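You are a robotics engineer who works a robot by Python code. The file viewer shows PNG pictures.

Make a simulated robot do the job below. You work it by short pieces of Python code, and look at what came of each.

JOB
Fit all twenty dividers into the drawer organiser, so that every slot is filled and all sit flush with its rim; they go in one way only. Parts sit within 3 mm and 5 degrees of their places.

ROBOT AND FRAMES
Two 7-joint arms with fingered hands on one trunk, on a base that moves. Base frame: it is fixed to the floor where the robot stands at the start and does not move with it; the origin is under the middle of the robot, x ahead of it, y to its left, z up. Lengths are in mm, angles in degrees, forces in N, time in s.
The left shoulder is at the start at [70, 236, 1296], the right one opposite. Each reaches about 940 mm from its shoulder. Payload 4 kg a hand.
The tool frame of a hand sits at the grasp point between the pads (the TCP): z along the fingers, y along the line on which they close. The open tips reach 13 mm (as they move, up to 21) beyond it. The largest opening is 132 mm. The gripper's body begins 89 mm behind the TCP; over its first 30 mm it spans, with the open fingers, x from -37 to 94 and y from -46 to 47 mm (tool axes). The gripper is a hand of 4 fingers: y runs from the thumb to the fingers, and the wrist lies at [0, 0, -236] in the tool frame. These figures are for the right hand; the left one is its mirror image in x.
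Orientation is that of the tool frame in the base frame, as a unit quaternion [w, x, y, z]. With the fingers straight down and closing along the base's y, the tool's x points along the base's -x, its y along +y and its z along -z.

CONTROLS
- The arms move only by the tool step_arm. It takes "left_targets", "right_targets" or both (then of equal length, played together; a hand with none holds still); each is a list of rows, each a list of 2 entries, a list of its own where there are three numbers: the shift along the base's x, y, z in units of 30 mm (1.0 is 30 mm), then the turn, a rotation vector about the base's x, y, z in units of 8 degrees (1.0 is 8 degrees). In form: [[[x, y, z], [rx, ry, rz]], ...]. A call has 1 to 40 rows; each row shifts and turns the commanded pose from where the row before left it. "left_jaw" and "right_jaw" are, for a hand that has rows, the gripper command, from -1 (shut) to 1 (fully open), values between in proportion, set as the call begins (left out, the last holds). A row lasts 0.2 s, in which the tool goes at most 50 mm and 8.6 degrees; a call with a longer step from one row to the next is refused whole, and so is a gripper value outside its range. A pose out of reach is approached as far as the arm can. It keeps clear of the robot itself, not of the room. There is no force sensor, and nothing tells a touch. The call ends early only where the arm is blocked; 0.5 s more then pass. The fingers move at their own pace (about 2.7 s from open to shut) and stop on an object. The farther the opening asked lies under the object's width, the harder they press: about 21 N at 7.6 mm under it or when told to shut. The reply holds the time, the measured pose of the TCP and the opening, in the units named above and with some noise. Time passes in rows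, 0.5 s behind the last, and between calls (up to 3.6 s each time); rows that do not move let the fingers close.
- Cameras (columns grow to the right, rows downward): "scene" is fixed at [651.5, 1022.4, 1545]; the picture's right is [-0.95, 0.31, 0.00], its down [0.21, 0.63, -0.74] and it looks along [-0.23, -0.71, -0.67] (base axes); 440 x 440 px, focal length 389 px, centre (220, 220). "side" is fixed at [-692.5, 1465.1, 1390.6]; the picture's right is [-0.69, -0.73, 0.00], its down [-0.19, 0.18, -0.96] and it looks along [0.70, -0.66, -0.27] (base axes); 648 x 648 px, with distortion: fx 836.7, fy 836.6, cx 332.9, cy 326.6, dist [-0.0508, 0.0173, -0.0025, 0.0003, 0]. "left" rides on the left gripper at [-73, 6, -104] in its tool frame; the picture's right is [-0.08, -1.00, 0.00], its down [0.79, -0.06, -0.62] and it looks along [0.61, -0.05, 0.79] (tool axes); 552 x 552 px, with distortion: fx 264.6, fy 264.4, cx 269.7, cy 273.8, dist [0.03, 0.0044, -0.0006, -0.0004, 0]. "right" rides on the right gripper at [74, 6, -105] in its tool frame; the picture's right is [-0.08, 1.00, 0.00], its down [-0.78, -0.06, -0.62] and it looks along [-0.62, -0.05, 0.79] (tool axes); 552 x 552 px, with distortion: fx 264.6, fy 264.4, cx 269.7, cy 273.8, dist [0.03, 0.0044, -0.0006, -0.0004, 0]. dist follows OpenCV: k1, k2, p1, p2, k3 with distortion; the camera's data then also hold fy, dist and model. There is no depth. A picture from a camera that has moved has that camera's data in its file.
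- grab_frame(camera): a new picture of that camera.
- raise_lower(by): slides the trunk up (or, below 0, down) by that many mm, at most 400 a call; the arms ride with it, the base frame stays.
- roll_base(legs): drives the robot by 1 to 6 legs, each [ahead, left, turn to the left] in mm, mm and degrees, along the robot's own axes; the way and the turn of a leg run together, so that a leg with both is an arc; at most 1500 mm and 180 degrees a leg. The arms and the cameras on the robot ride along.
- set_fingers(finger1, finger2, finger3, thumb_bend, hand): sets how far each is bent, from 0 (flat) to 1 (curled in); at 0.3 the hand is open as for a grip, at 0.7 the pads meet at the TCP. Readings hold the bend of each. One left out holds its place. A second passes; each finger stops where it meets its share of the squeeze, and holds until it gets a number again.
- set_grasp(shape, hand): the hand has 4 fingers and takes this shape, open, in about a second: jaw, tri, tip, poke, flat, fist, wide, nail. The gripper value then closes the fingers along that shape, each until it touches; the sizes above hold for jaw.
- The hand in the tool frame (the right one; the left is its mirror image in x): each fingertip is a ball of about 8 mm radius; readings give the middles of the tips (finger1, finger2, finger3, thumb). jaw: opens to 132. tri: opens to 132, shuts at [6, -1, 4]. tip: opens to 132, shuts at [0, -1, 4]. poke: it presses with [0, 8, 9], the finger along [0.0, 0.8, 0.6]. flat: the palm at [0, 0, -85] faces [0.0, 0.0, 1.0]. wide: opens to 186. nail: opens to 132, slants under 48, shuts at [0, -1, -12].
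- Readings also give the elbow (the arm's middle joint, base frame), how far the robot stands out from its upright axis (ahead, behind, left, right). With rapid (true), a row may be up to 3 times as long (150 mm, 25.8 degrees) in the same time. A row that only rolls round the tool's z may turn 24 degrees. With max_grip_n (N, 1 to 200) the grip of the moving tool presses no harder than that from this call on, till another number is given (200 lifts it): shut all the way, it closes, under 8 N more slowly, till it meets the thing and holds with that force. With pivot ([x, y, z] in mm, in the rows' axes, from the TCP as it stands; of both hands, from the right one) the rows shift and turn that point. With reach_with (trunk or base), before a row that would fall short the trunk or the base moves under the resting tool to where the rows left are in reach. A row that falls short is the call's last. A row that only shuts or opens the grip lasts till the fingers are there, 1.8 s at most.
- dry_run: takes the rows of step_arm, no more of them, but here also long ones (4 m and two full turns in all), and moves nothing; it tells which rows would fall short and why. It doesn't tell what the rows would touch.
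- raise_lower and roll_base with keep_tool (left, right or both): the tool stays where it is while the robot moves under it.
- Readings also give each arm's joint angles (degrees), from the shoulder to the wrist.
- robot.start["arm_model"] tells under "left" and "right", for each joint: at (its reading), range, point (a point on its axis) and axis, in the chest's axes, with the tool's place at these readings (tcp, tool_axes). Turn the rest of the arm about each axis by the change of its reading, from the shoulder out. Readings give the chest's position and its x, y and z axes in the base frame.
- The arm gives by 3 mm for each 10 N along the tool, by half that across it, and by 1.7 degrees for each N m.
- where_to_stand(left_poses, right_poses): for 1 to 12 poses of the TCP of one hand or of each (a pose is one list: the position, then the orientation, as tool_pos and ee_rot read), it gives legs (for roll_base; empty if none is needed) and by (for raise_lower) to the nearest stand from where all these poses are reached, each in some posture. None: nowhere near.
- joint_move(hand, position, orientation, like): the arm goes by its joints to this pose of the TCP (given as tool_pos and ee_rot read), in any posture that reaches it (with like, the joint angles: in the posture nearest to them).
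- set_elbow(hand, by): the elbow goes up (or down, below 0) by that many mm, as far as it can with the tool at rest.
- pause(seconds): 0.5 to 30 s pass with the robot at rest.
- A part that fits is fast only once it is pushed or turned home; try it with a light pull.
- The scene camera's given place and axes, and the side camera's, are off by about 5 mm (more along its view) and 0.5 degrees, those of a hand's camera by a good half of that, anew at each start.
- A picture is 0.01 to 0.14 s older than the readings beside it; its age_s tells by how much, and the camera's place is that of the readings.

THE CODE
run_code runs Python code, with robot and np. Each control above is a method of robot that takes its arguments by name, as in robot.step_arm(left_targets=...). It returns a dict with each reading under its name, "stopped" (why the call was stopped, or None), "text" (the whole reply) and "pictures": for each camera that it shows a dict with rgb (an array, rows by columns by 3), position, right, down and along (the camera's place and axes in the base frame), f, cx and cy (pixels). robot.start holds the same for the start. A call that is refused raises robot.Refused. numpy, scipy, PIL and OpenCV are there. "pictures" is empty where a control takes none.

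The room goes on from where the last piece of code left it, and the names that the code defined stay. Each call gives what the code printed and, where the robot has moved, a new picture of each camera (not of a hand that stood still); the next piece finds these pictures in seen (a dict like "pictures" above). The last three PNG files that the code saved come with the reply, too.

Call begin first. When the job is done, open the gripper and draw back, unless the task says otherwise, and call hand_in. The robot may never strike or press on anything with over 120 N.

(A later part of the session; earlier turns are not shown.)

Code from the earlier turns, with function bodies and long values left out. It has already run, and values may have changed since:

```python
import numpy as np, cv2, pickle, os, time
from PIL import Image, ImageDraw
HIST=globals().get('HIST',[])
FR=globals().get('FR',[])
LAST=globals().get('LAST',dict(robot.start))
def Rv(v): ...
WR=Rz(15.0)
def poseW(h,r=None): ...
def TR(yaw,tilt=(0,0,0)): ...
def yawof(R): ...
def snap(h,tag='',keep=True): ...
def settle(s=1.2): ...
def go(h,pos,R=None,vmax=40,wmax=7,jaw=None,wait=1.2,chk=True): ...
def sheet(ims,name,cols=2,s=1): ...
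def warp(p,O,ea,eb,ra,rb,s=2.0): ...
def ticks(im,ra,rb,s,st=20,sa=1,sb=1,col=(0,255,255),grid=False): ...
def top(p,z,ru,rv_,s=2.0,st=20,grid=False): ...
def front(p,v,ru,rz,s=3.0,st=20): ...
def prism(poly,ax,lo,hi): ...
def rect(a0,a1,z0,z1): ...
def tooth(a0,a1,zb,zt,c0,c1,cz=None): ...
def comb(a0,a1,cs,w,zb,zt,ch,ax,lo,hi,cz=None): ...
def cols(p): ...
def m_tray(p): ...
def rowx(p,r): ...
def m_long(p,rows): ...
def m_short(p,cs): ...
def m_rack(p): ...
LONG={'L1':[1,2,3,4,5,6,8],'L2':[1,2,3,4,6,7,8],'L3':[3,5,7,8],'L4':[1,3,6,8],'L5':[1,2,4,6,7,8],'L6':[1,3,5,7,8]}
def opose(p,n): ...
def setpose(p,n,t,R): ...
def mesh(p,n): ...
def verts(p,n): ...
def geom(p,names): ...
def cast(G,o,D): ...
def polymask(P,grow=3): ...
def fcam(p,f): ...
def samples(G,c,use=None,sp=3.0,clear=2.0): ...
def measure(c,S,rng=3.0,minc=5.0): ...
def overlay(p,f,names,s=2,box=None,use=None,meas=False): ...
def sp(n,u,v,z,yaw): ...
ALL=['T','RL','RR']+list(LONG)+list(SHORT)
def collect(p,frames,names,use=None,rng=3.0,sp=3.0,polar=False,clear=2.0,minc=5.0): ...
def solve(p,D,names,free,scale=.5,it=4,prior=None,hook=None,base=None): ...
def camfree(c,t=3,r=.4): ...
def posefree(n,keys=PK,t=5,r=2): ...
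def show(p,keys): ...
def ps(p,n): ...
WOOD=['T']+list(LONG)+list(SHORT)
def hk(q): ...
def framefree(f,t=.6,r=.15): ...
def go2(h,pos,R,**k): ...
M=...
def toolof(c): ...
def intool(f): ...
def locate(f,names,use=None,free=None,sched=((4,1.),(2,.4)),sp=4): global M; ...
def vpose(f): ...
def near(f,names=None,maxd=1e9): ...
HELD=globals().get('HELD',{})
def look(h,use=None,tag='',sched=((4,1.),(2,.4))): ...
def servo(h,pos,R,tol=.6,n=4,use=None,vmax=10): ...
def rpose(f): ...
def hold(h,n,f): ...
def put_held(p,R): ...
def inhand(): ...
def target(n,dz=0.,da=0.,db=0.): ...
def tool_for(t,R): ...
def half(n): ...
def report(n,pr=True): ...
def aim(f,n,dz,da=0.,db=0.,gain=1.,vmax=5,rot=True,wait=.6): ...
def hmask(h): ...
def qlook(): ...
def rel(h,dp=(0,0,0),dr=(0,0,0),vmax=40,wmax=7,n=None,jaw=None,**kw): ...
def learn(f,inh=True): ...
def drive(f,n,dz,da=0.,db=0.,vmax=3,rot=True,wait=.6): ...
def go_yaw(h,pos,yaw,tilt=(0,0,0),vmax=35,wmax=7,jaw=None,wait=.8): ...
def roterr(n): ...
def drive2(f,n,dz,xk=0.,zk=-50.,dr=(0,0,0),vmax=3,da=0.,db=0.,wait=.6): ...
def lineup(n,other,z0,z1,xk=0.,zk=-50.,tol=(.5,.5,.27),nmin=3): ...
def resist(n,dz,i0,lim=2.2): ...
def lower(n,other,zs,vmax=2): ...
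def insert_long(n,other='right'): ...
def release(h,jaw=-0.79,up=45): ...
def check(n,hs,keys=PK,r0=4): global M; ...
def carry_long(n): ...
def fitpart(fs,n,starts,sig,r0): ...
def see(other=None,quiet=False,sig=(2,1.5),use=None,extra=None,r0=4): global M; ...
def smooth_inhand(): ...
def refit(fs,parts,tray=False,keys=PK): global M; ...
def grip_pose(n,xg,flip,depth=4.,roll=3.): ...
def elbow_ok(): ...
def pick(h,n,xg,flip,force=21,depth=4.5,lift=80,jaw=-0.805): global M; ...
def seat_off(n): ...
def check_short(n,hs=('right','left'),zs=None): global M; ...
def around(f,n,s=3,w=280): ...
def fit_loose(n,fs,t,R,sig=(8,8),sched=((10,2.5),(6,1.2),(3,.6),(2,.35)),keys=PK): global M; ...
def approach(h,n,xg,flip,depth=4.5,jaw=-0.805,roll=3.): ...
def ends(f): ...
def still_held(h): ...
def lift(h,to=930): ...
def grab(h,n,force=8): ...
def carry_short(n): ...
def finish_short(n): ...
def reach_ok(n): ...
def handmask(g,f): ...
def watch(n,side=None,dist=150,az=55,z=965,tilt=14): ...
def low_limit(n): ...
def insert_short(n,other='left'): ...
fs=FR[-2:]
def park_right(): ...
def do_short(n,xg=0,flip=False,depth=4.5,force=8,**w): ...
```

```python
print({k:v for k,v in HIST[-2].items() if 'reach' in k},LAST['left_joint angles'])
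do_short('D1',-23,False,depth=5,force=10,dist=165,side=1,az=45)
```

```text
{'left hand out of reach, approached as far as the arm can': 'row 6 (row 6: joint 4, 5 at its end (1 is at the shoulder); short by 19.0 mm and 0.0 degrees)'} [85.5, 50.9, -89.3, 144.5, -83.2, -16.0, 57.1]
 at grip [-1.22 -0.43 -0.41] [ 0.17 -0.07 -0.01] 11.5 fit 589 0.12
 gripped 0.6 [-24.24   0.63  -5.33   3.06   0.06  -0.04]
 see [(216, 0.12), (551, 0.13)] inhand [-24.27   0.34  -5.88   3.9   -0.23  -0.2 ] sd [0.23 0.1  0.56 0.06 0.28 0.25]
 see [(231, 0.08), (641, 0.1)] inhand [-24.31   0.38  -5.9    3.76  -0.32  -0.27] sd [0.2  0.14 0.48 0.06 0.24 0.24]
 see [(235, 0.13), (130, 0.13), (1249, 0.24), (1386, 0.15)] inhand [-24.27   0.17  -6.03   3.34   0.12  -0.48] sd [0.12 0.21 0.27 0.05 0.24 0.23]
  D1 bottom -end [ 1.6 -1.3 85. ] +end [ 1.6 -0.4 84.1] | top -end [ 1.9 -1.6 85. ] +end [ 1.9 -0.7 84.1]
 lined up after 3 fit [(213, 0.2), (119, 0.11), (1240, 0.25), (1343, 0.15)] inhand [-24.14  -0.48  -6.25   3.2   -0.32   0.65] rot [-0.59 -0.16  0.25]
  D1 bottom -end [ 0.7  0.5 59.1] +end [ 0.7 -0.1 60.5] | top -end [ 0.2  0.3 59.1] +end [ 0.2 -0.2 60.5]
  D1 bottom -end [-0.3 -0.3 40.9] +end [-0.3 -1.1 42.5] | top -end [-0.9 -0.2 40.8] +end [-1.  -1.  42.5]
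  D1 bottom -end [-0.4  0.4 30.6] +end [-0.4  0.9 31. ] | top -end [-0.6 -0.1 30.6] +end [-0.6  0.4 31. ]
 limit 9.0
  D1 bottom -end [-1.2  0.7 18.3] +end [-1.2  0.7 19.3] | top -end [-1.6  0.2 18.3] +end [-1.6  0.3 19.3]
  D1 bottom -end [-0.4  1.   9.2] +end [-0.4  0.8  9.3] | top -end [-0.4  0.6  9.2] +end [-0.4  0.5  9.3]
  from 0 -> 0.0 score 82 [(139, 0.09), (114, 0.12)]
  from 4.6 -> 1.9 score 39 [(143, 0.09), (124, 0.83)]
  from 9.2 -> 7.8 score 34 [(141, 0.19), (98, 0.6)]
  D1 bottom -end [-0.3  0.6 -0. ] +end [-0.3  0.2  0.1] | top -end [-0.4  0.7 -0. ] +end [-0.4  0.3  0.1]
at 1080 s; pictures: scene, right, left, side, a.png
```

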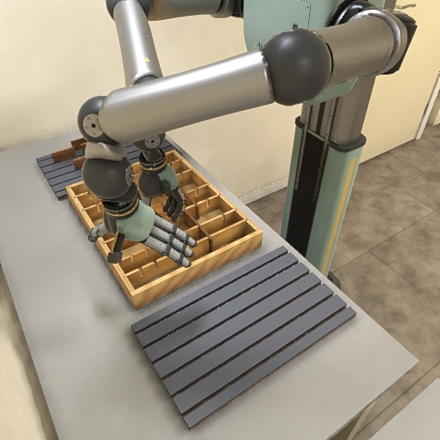

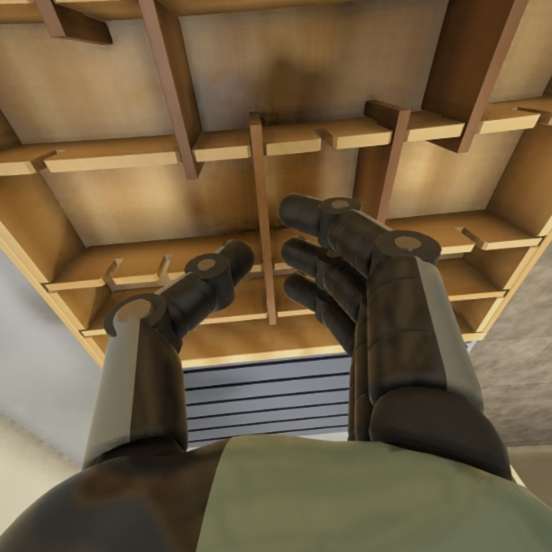

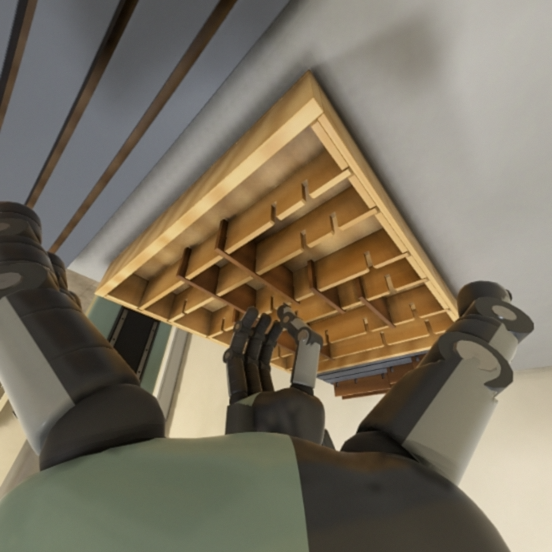

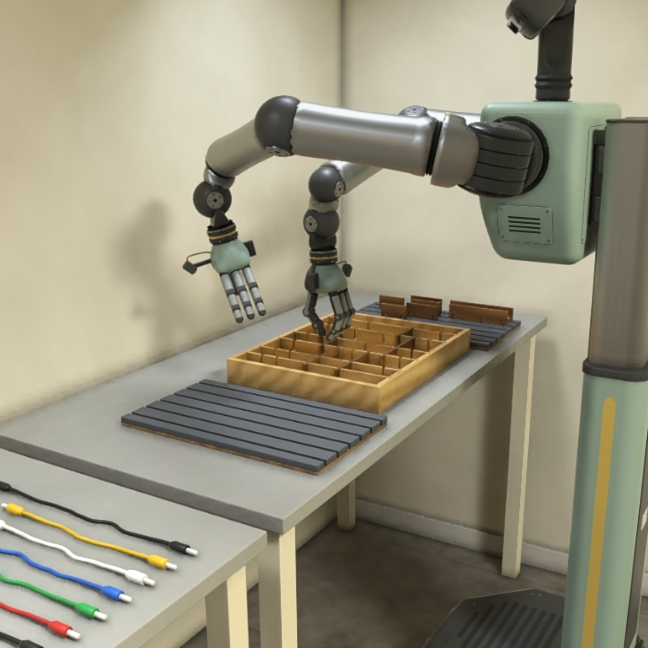

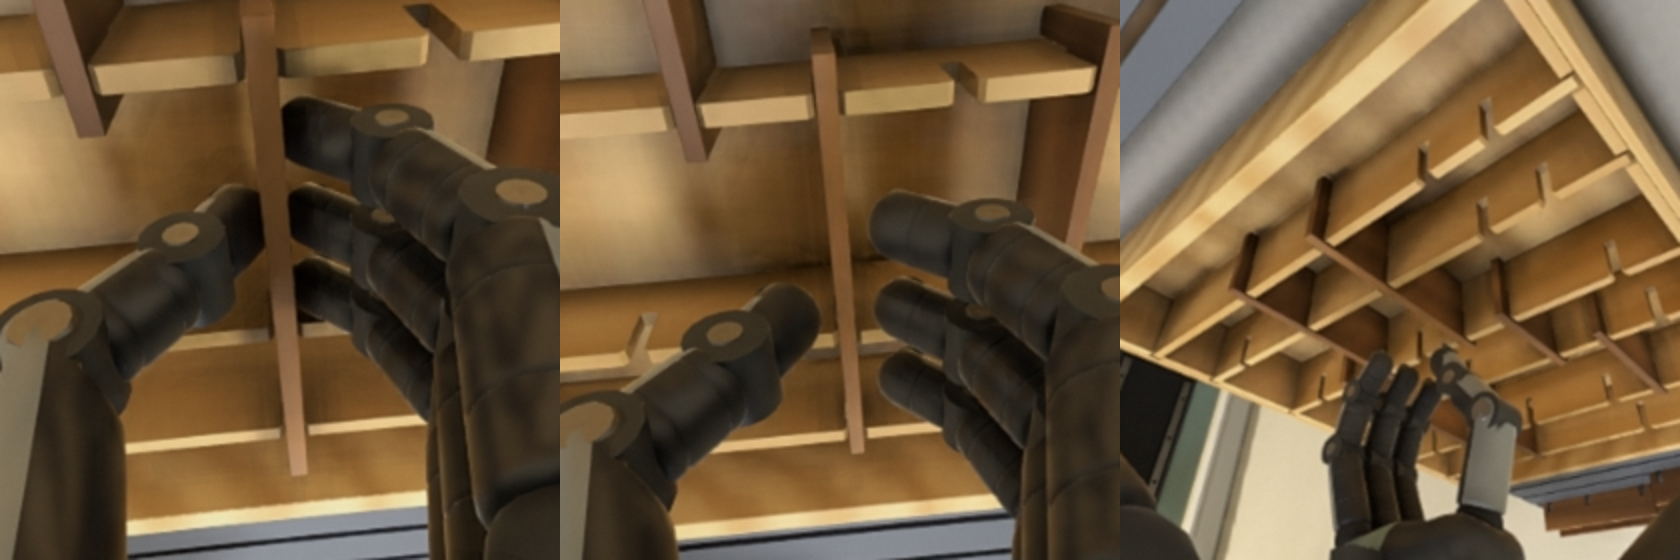

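```python
do_short('D2',0,False,depth=4.5,force=10,dist=165,side=-1,az=45)
```

```text
at grip [-1.   -1.04  0.16] [-0.09  0.14 -0.19] 12.6 fit 587 0.16
 gripped 0.9 [-1.01  1.11 -4.22  3.01 -0.14 -0.14]
 see [(116, 0.15), (580, 0.15)] inhand [-0.82  0.14 -4.19  3.31 -0.22  0.6 ] sd [0.75 0.12 0.99 0.15 0.9  0.23]
 see [(118, 0.12), (574, 0.13)] inhand [-0.12  0.15 -4.02  2.74 -0.07  0.6 ] sd [0.57 0.17 0.92 0.13 0.77 0.26]
 see [(124, 0.42), (41, 0.15), (1444, 0.3), (1820, 0.27)] inhand [-0.96 -0.05 -2.89  2.78 -0.38  0.1 ] sd [0.19 0.57 1.91 0.2  0.96 0.34]
  D2 bottom -end [ 2.3 -1.3 83.2] +end [ 2.3 -0.7 84. ] | top -end [ 1.7 -1.5 83.2] +end [ 1.7 -0.9 84. ]
 lined up after 8 fit [(135, 0.18), (74, 0.19), (1412, 0.29), (1826, 0.26)] inhand [-1.22 -0.62  4.58  2.33  0.01  0.17] rot [-0.04  0.02 -0.56]
  D2 bottom -end [-0.4 -0.9 56.1] +end [-0.4 -0.2 56.1] | top -end [-0.4 -0.9 56.1] +end [-0.4 -0.2 56.1]
  D2 bottom -end [-0.1 -1.  41.8] +end [-0.1 -0.4 41.9] | top -end [-0.2 -1.1 41.8] +end [-0.2 -0.5 41.9]
  D2 bottom -end [-0.5 -0.4 31.3] +end [-0.5 -1.2 31.6] | top -end [-0.8  0.1 31.3] +end [-0.8 -0.8 31.6]
  D2 bottom -end [-0.4  0.7 28.9] +end [-0.4 -0.3 29. ] | top -end [-0.4  1.2 28.9] +end [-0.4  0.2 29. ]
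  D2 bottom -end [-0.8 -0.2 27.5] +end [-0.8  0.5 27.4] | top -end [-0.7  0.3 27.5] +end [-0.7  0.9 27.4]
 limit 11.2
  D2 bottom -end [-0.6 -0.2 19.9] +end [-0.6  0.2 19.4] | top -end [-0.2  0.4 19.9] +end [-0.2  0.7 19.4]
  D2 bottom -end [-0.5  0.1 12.4] +end [-0.5  0.4 11.7] | top -end [ 0.   0.1 12.4] +end [ 0.   0.5 11.7]
  from 0 -> -0.1 score 60 [(79, 0.18), (80, 0.1)]
  from 6.0 -> 6.1 score 38 [(84, 0.21), (76, 0.21)]
  from 12.0 -> 11.9 score 19 [(83, 0.24), (54, 0.46)]
  D2 bottom -end [-0.3  0.1 -0.1] +end [-0.3  0.4 -0.1] | top -end [-0.3  0.1 -0.1] +end [-0.3  0.4 -0.1]
at 1137 s; pictures: scene, right, left, side, a.png
```

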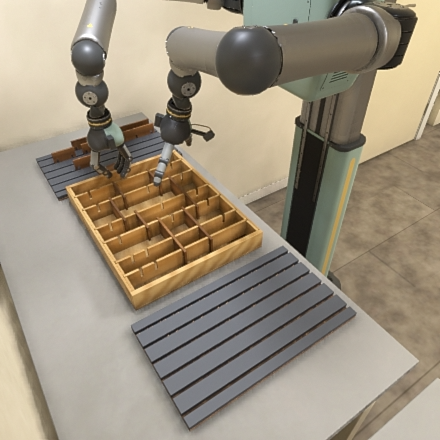

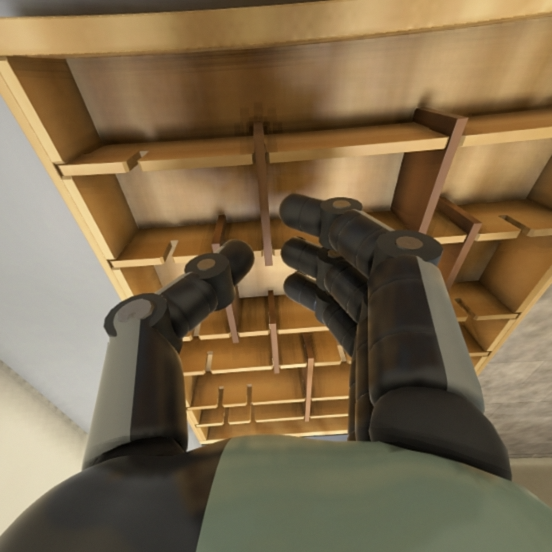

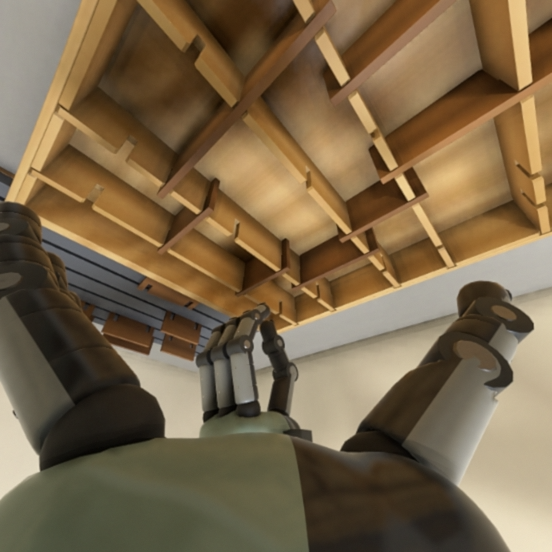

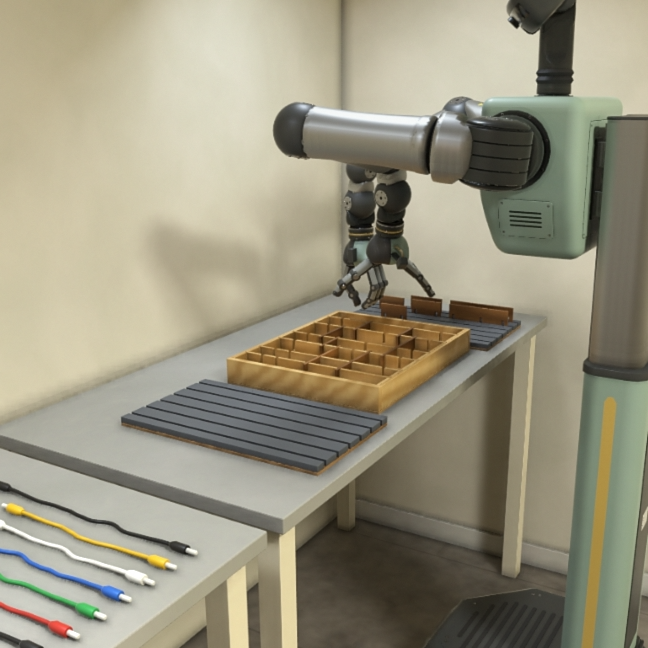

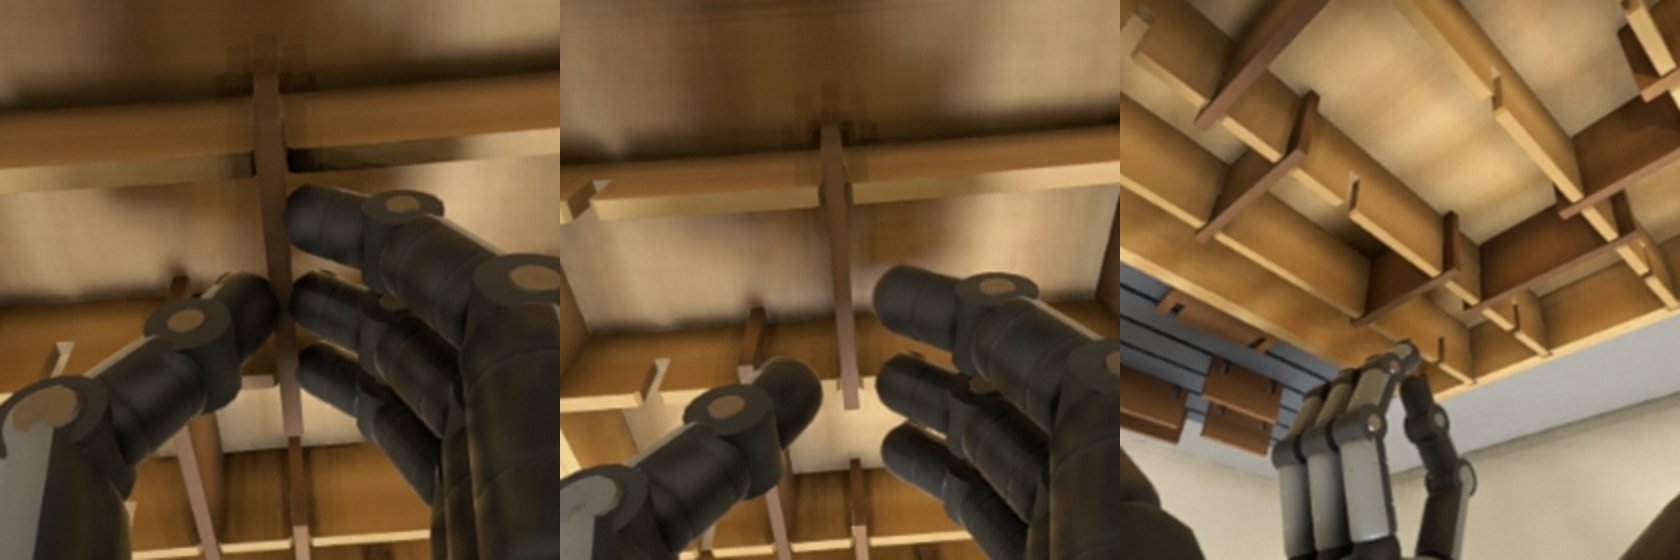

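```python
for h in HIST:
    if 'clock' in h and (1096<h['clock']<1118): print(h['clock'],WR.T@np.array(h['right_tool_pos']),h['chest position'][2],h['right_grip_width'],h['right_fingertips'],h['right_bend'])
G=[f for f in FR if f['tag']=='held D2']
sheet([Image.fromarray(x['rgb']).crop((180,120,360,350)).resize((540,690),Image.BICUBIC).point(lambda v:min(255,int(v*1.5))) for x in(G[1],G[2],G[8])],'a.png',3)
W=[f for f in FR if f['tag']=='watch D2']; sheet([Image.fromarray(x['rgb']).crop((190,230,330,370)).resize((700,700),Image.BICUBIC) for x in (W[0],W[6])],'b.png')
```

```text
1096.3 [ 624.93 -360.74  849.1 ] 1300.9 12.6 [[21.9, 13.8, 4.8], [-0.2, 14.1, 6.0], [-23.0, 14.1, 5.0], [-0.2, -16.1, 4.0]] [0.66, 0.66, 0.66, 0.66]
1096.8 [ 625.05 -360.66  849.3 ] 1300.9 12.6 [[21.9, 13.8, 4.8], [-0.2, 14.1, 6.0], [-23.0, 14.1, 5.0], [-0.2, -16.1, 4.0]] [0.66, 0.66, 0.66, 0.66]
1099.3 [ 625.08 -360.57  849.3 ] 1300.9 0.9 [[23.5, 9.5, 4.3], [-0.5, 7.7, 5.5], [-22.6, 7.8, 4.5], [0.3, -10.8, 4.7]] [0.7, 0.7, 0.7, 0.7]
1099.9 [ 625.08 -360.57  849.3 ] 1300.9 0.9 [[23.5, 9.5, 4.3], [-0.5, 7.7, 5.5], [-22.6, 7.8, 4.5], [0.3, -10.8, 4.7]] [0.7, 0.7, 0.7, 0.7]
1101.8 [ 625.08 -361.71  874.2 ] 1300.9 0.9 [[23.5, 9.5, 4.3], [-0.5, 7.7, 5.5], [-22.6, 7.8, 4.5], [0.3, -10.8, 4.7]] [0.7, 0.7, 0.7, 0.7]
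1102.6 [ 625.13 -361.51  873.9 ] 1300.9 0.9 [[23.5, 9.5, 4.3], [-0.5, 7.7, 5.5], [-22.6, 7.8, 4.5], [0.3, -10.8, 4.7]] [0.7, 0.7, 0.7, 0.7]
1104.7 [ 625.84 -361.19  925.7 ] 1300.7 0.9 [[23.5, 9.5, 4.3], [-0.5, 7.7, 5.5], [-22.6, 7.8, 4.5], [0.3, -10.8, 4.7]] [0.7, 0.7, 0.7, 0.7]
1105.5 [ 625.62 -361.23  925.6 ] 1300.7 0.9 [[23.5, 9.5, 4.3], [-0.5, 7.7, 5.5], [-22.6, 7.8, 4.5], [0.3, -10.8, 4.7]] [0.7, 0.7, 0.7, 0.7]
1110.6 [660.11 -99.23 935.8 ] 1302.1 1.8 [[22.9, 8.0, 4.5], [-0.5, 7.7, 5.5], [-22.6, 7.8, 4.5], [0.3, -10.8, 4.7]] [0.7, 0.7, 0.7, 0.7]
1111.1 [661.46 -98.45 935.1 ] 1302.1 1.8 [[22.9, 8.0, 4.5], [-0.5, 7.7, 5.5], [-22.6, 7.8, 4.5], [0.3, -10.8, 4.7]] [0.7, 0.7, 0.7, 0.7]
1112.3 [659.01 -99.45 911.2 ] 1302.1 1.8 [[22.9, 8.0, 4.5], [-0.5, 7.7, 5.5], [-22.6, 7.8, 4.5], [0.3, -10.8, 4.7]] [0.7, 0.7, 0.7, 0.7]
1112.9 [659.28 -99.63 911.  ] 1302.1 1.8 [[22.9, 8.0, 4.5], [-0.5, 7.7, 5.5], [-22.6, 7.8, 4.5], [0.3, -10.8, 4.7]] [0.7, 0.7, 0.7, 0.7]
1113.5 [ 658.47 -101.48  913.7 ] 1302.1 1.8 [[22.9, 8.0, 4.5], [-0.5, 7.7, 5.5], [-22.6, 7.8, 4.5], [0.3, -10.8, 4.7]] [0.7, 0.7, 0.7, 0.7]
1114.1 [ 658.64 -101.63  913.6 ] 1302.1 1.8 [[22.9, 8.0, 4.5], [-0.5, 7.7, 5.5], [-22.6, 7.8, 4.5], [0.3, -10.8, 4.7]] [0.7, 0.7, 0.7, 0.7]
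1114.5 [ 658.77 -102.29  915.1 ] 1302.1 1.8 [[22.9, 8.0, 4.5], [-0.5, 7.7, 5.5], [-22.6, 7.8, 4.5], [0.3, -10.8, 4.7]] [0.7, 0.7, 0.7, 0.7]
1115.1 [ 658.8  -102.19  915.1 ] 1302.1 1.8 [[22.9, 8.0, 4.5], [-0.5, 7.7, 5.5], [-22.6, 7.8, 4.5], [0.3, -10.8, 4.7]] [0.7, 0.7, 0.7, 0.7]
1115.7 [ 659.68 -100.46  917.3 ] 1302.1 1.8 [[22.9, 8.0, 4.5], [-0.5, 7.7, 5.5], [-22.6, 7.8, 4.5], [0.3, -10.8, 4.7]] [0.7, 0.7, 0.7, 0.7]
1116.3 [ 659.77 -100.49  917.3 ] 1302.1 1.8 [[22.9, 8.0, 4.5], [-0.5, 7.7, 5.5], [-22.6, 7.8, 4.5], [0.3, -10.8, 4.7]] [0.7, 0.7, 0.7, 0.7]
1117.0 [ 659.69 -102.74  912.8 ] 1302.1 1.5 [[22.8, 9.3, 5.2], [-0.5, 7.7, 5.5], [-22.6, 7.8, 4.5], [0.3, -10.8, 4.7]] [0.7, 0.7, 0.7, 0.7]
1117.6 [ 659.78 -101.63  914.  ] 1302.1 1.4 [[22.8, 9.3, 5.2], [-0.5, 7.7, 5.5], [-22.6, 7.8, 4.5], [0.3, -10.8, 4.7]] [0.7, 0.7, 0.7, 0.7]
at 1137 s; pictures: a.png, b.png
```

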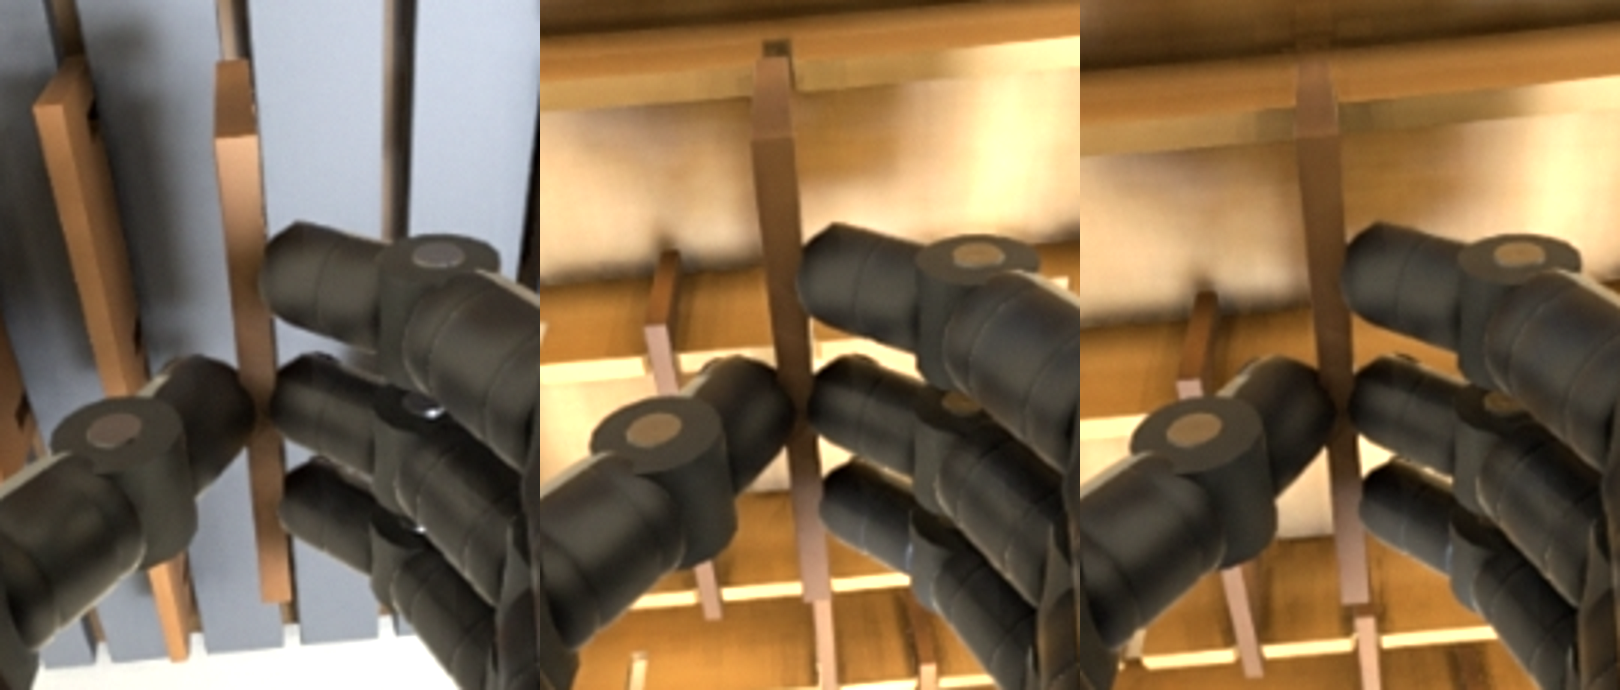

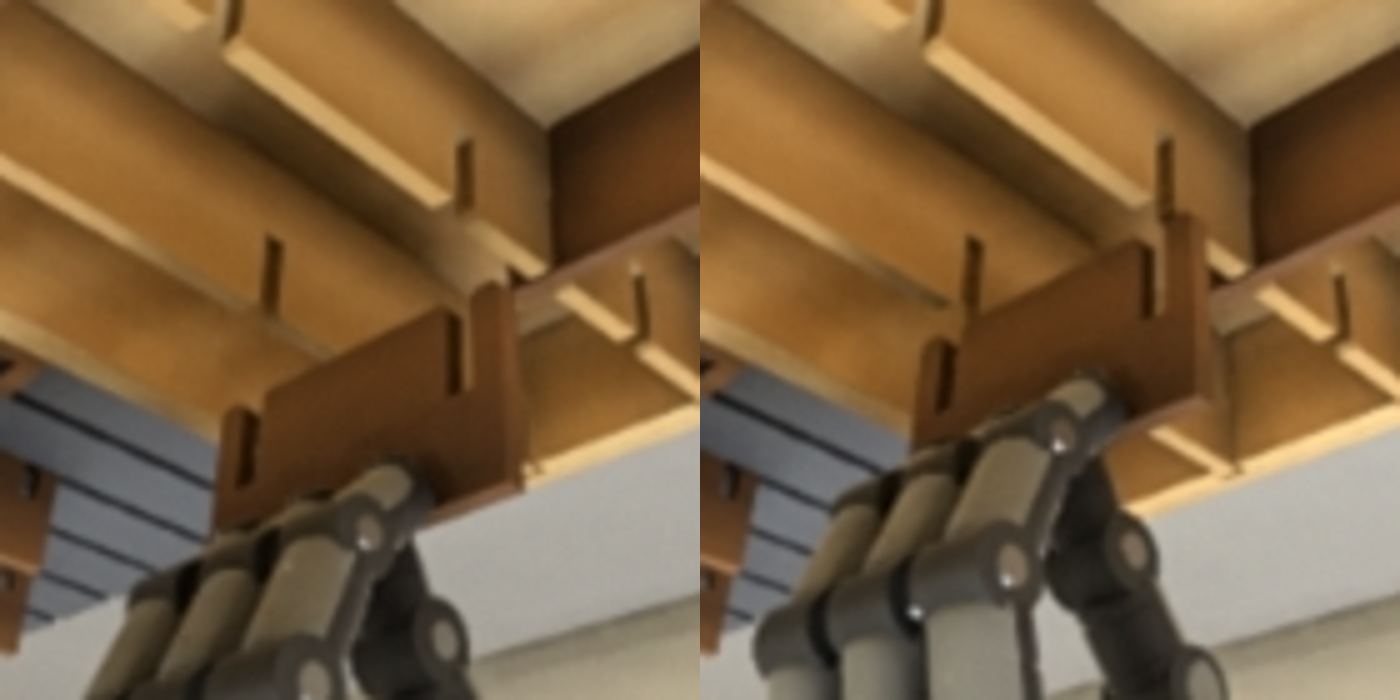

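```python
i=G[0]['id']
sheet([Image.fromarray(FR[k]['rgb']).crop((180,120,360,350)).resize((540,690),Image.BICUBIC).point(lambda v:min(255,int(v*1.5))) for k in(i-2,i-1,i)],'a.png',3)
for k in (i-2,i-1,i,i+1): print(k,FR[k]['rd']['clock'],vpose(FR[k])[0],FR[k].get('fit'))
j=[f for f in FR if f['tag']=='held L5'][0]['id']; j2=[f for f in FR if f['tag']=='held L1'][0]['id']
sheet([Image.fromarray(FR[k]['rgb']).crop((200,180,340,440)).resize((420,780),Image.BICUBIC).point(lambda v:min(255,int(v*1.3))) for k in(j-1,j,j+1,j2)],'b.png',4)
```

```text
513 1096.8 [ 624.96 -361.54  849.9 ] None
514 1099.9 [ 624.95 -361.4   849.97] None
515 1102.6 [ 625.56 -361.37  874.6 ] [(116, 0.15), (580, 0.15)]
516 1105.5 [ 625.73 -361.96  926.11] [(118, 0.12), (574, 0.13)]
at 1137 s; pictures: a.png, b.png
```

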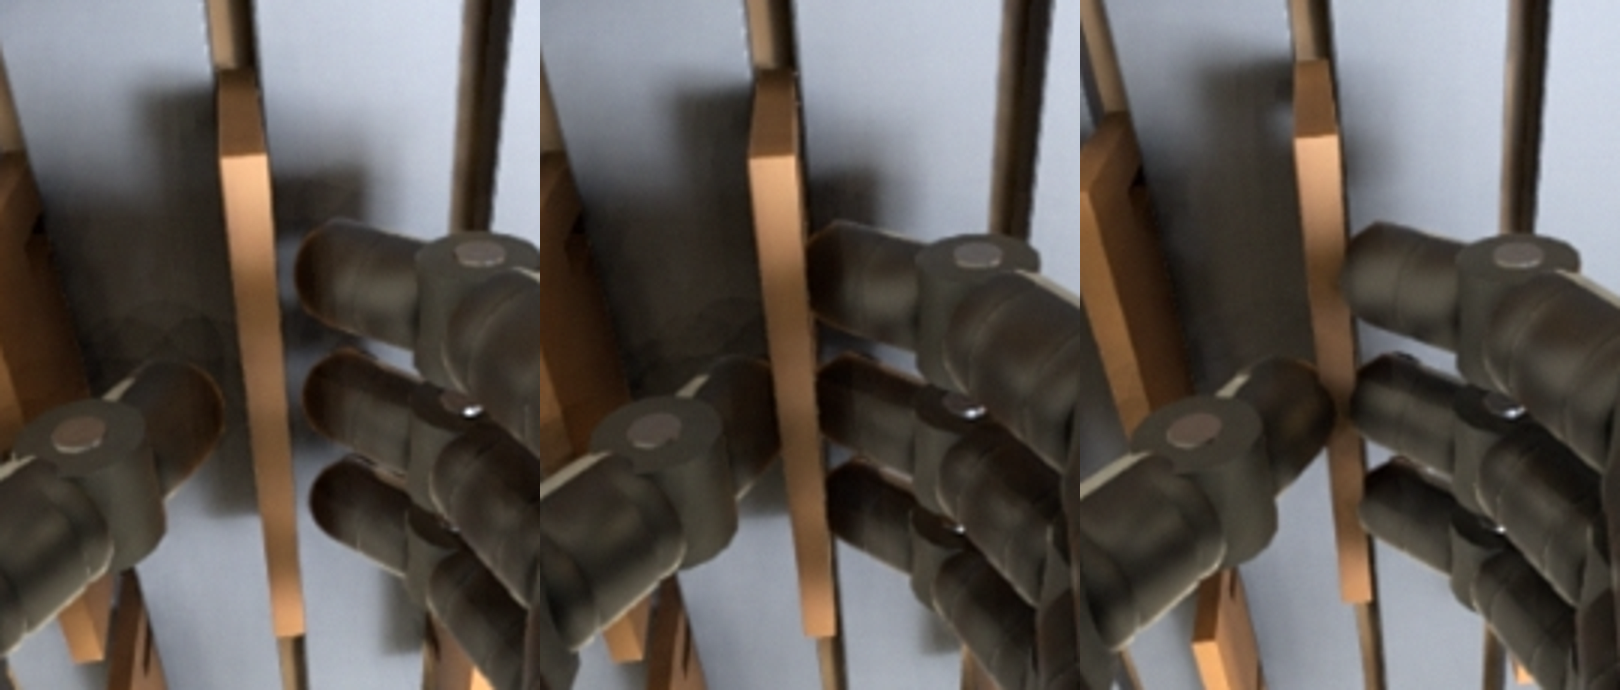

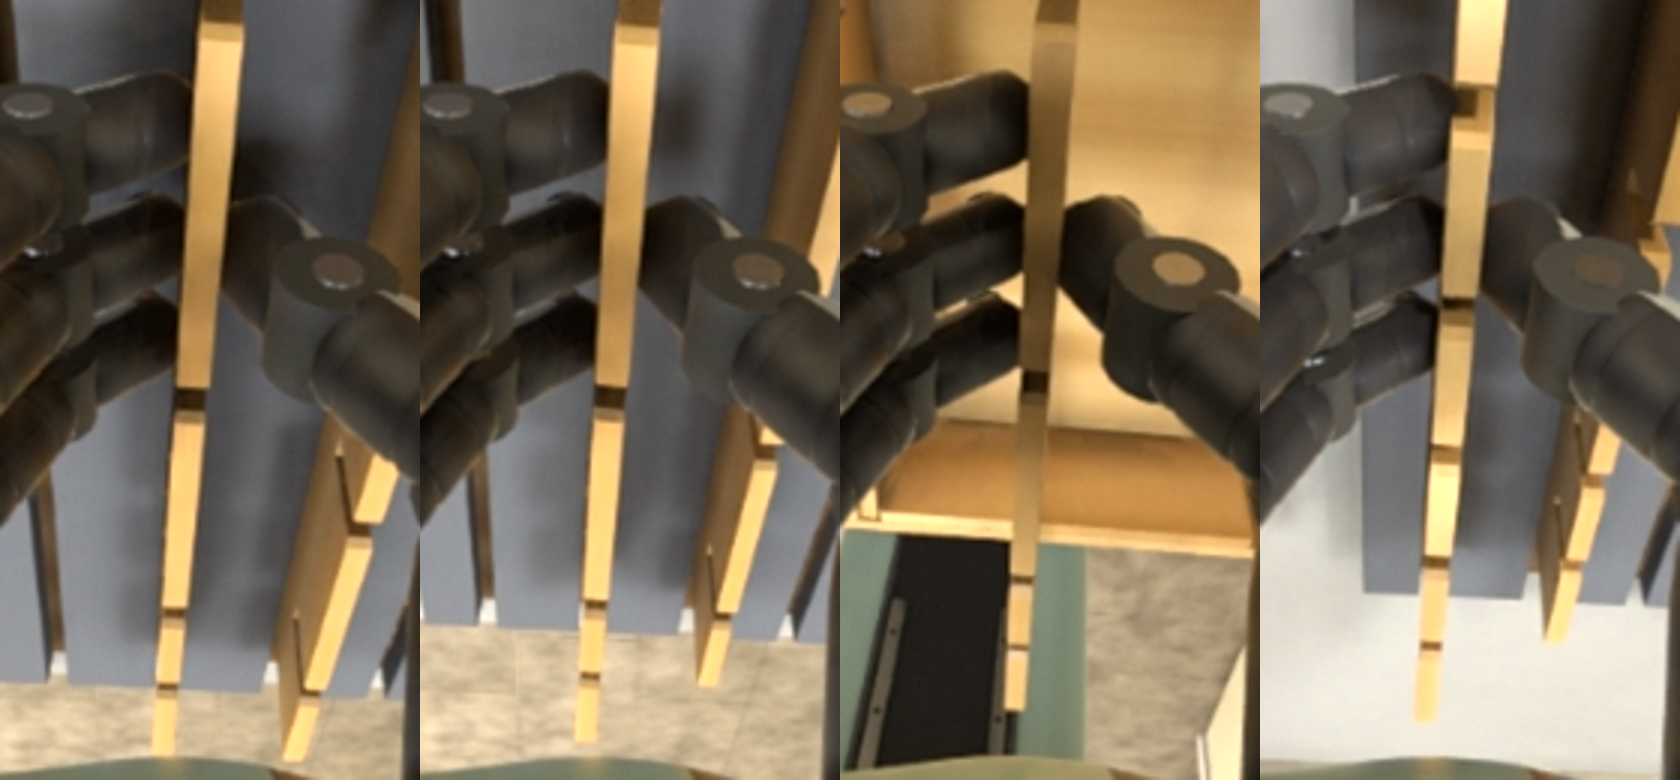

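```python
lib18 = r'''
def slip_scan(f,n,t,R,dzs=np.arange(-3,12.1,.5)):
    """how far the part has slid along the tool's z: best match of its cross edges; t,R: pose in the hand"""
    p,Rt=vpose(f); c=fcam(M,f); c['mask']=None; sc=[]
    for dz in dzs:
        q=dict(M); setpose(q,n,p+Rt@(t+[0,0,dz]),Rt@R); G=geom(q,[n]); S=samples(G,c,None,sp=1.5,clear=1.0)
        k=(np.abs(S['tg'][:,0])>.8)&(S['uv'][:,1]<425); S={a:b[k] for a,b in S.items()}
        S=measure(c,S,1.2,1.); sc.append(float((np.minimum(S['g'],25)*S['ok']*np.exp(-.5*(S['off']/.8)**2)).sum()))
    sc=np.array(sc); return dzs[sc.argmax()],sc
def lift(h,to=930):
    n=HELD['n']; t0,R0=HELD['t'].copy(),HELD['R'].copy()
    for z,v,dwell in((869.5,1.5,2.5),(872,1.5,2),(890,4,1),(to,6,1)):
        rel(h,(0,0,z-M[n+'.z']),vmax=v); settle(dwell); still_held(h)
        f=snap(h,'lift '+n); f['mask']=hmask(h); put_held(*rpose(f)); locate(f,ALL,use=[k for k in WOOD if k!=n]); s,sc=slip_scan(f,n,t0,R0); put_held(*vpose(f))
        print(' lift',z,'slip',s,'score',round(sc.max()),round(np.median(sc)))
        if s>1.6: HELD['t']=t0+[0,0,s]; put_held(*vpose(f)); raise RuntimeError('slipped by %.1f'%s)
    return see(sig=(.7,.7))
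'''
open('lib18.py','w').write(lib18); exec(lib18)
for n,t in (('D2',[-1,.5,-4.2]),('B2',[.34,.15,-4.6]),('C1',[.6,.3,-3.4]),('D1',[-24.2,.6,-5.3]),('A2',[.15,.2,-4.2])):
    Rh=Rv([3.3,0,0])@np.diag([-1,1,-1.])
    for f in [f for f in FR if f['tag']=='held '+n][:3]:
        s,sc=slip_scan(f,n,np.array(t),Rh); print(n,s,round(sc.max()),round(np.median(sc)))
```

```text
D2 8.5 264 44
D2 8.5 272 77
D2 8.5 167 19
B2 -1.0 331 33
B2 4.0 136 80
C1 -0.5 257 37
C1 -2.0 140 33
C1 0.0 191 33
D1 -1.0 288 23
D1 -1.0 313 17
D1 -0.5 210 47
A2 -1.0 272 27
A2 -1.0 209 53
A2 -1.0 212 57
at 1137 s; pictures: none, as the robot has not moved
```

```python
import dis
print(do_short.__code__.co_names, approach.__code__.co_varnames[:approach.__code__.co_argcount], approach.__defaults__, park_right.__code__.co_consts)
n='E1'
park_right()
watch(n,side=1,dist=165,az=50)
reach_ok(n)
approach('right',n,28,False,6.)
print(poseW('right')[0],poseW('left')[0],WR.T@np.array(LAST['right_elbow']))
f=look('right'); sheet([overlay(M,f,ALL,s=1.6)],'a.png',1)
```

```text
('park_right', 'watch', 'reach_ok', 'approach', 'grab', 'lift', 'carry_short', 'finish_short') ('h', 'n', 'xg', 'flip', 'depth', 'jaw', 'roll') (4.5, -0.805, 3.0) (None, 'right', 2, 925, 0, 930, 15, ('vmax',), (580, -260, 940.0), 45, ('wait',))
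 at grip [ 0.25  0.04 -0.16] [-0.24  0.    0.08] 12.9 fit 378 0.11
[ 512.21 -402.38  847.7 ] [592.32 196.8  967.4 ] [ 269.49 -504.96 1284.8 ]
at 1152 s; pictures: scene, right, left, side, a.png
```

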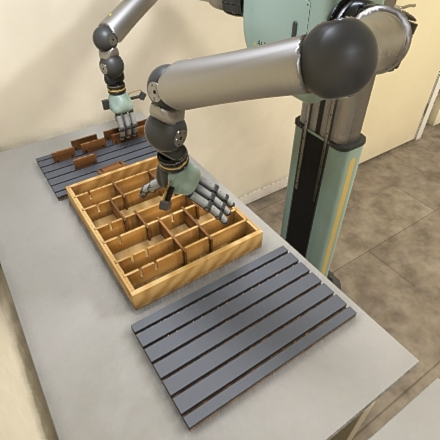

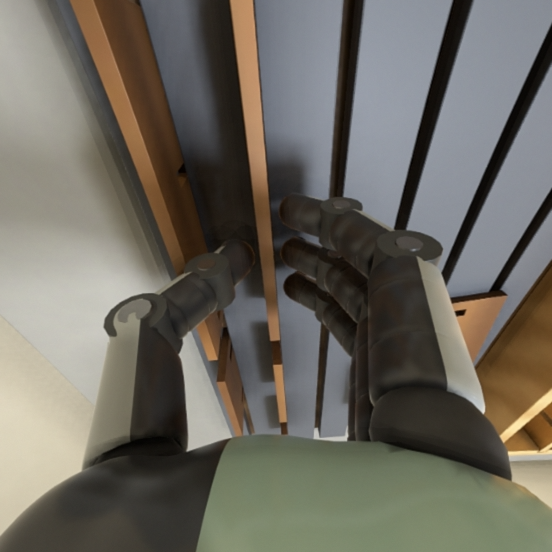

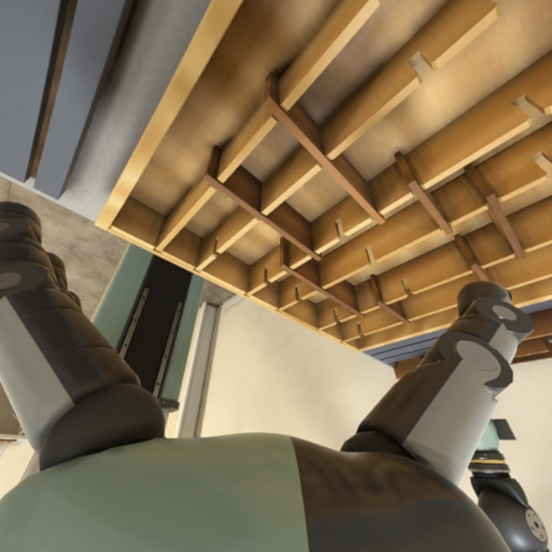

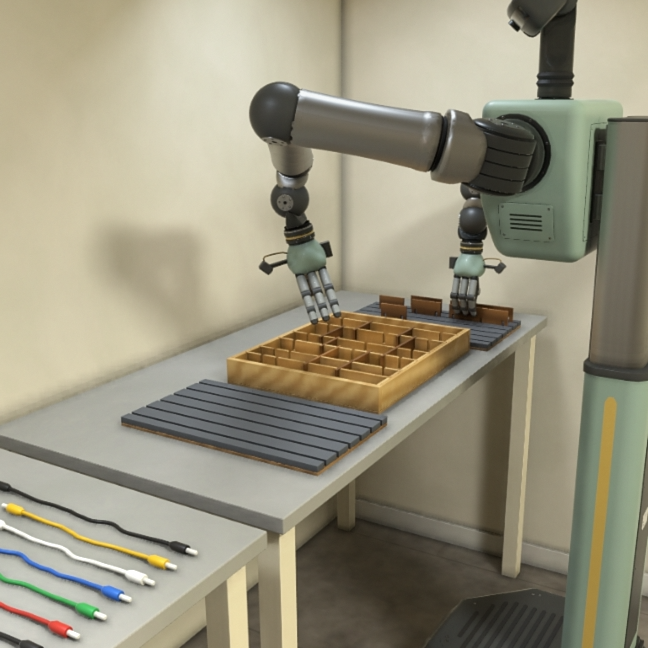

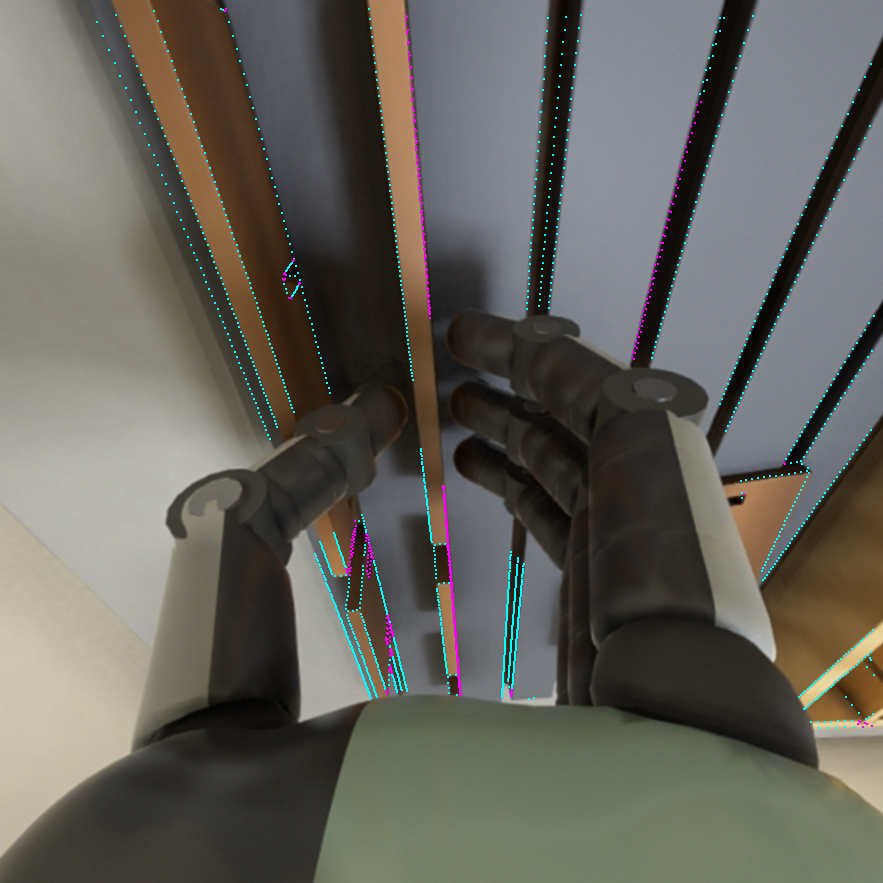

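```python
grab('right',n,10); fs=lift('right')
sheet([overlay(M,fs[0],ALL,s=1.6)],'a.png',1)
```

```text
gripped 0.0 [28.14 -0.11 -5.39  2.77 -0.04  0.09]
 lift 869.5 slip -0.5 score 95 6
 lift 872 slip -1.5 score 96 7
 lift 890 slip 0.0 score 44 3
 lift 930 slip 0.0 score 32 4
 see [(169, 0.22), (389, 0.09)] inhand [28.17  0.04 -6.01  2.82  0.29  1.4 ] sd [0.65 0.19 0.57 0.07 0.48 0.7 ]
at 1168 s; pictures: scene, right, side, a.png
```

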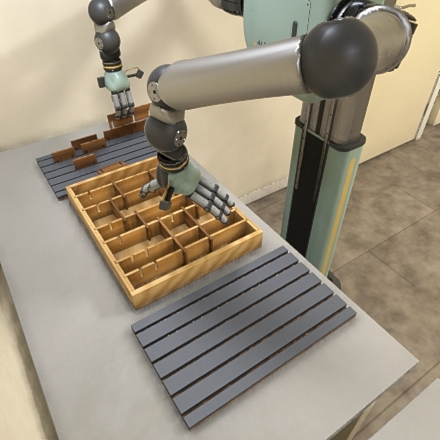

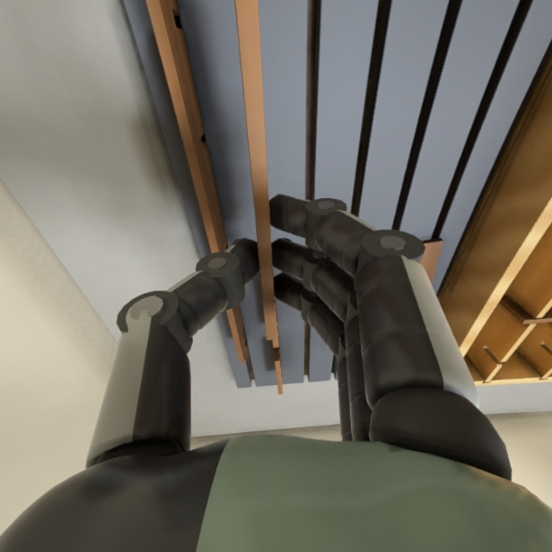

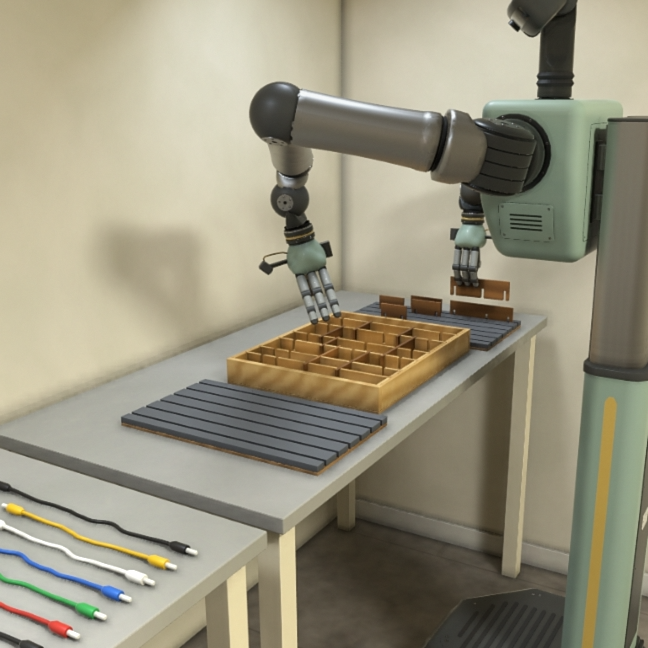

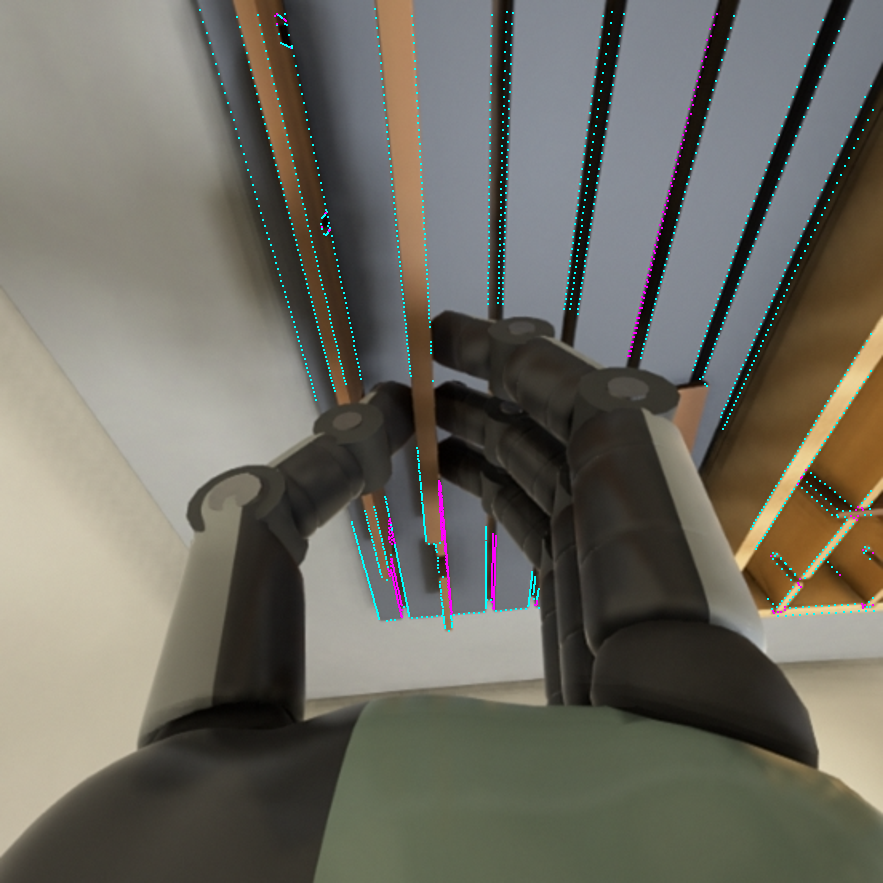

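```python
carry_short(n); finish_short(n)
```

```text
see [(198, 0.22), (133, 0.11), (939, 0.17), (1932, 0.18)] inhand [28.6  -0.07 -6.92  1.98  0.76  0.95] sd [0.12 0.28 0.27 0.06 0.2  0.52]
  E1 bottom -end [ 0.5  2.4 84.5] +end [ 0.5  3.5 83.7] | top -end [ 0.8  1.4 84.5] +end [ 0.8  2.5 83.7]
 lined up after 2 fit [(204, 0.27), (103, 0.18), (972, 0.17), (1823, 0.18)] inhand [28.64 -0.09 -6.98  2.18  0.7   0.96] rot [ 0.35 -0.48 -0.01]
  E1 bottom -end [-0.4  0.2 60.8] +end [-0.4  0.3 60. ] | top -end [-0.1 -0.2 60.8] +end [-0.1 -0.2 60. ]
  E1 bottom -end [-0.7 -0.5 40.8] +end [-0.7 -0.2 41.4] | top -end [-0.9 -0.5 40.8] +end [-0.9 -0.1 41.4]
  E1 bottom -end [ 0.   0.5 28.6] +end [-0.  -0.2 31.9] | top -end [-1.2  0.7 28.6] +end [-1.2  0.1 31.9]
 limit 9.0
  E1 bottom -end [-0.6  1.  17.7] +end [-0.6  0.6 20.8] | top -end [-1.7  0.1 17.7] +end [-1.8 -0.3 20.8]
  E1 bottom -end [-0.4  0.7  7.5] +end [-0.5  0.7 10.2] | top -end [-1.4  0.4  7.5] +end [-1.4  0.3 10.2]
  from 0 -> 0.0 score 99 [(147, 0.17), (132, 0.1)]
  from 4.4 -> 2.0 score 20 [(151, 0.18), (141, 1.0)]
  from 8.8 -> 5.9 score 50 [(156, 0.22), (107, 0.23)]
  E1 bottom -end [-0.2  0.7 -0.1] +end [-0.2  0.7  0.1] | top -end [-0.3  0.5 -0.1] +end [-0.3  0.4  0.1]
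at 1196 s; pictures: scene, right, side, a.png
```

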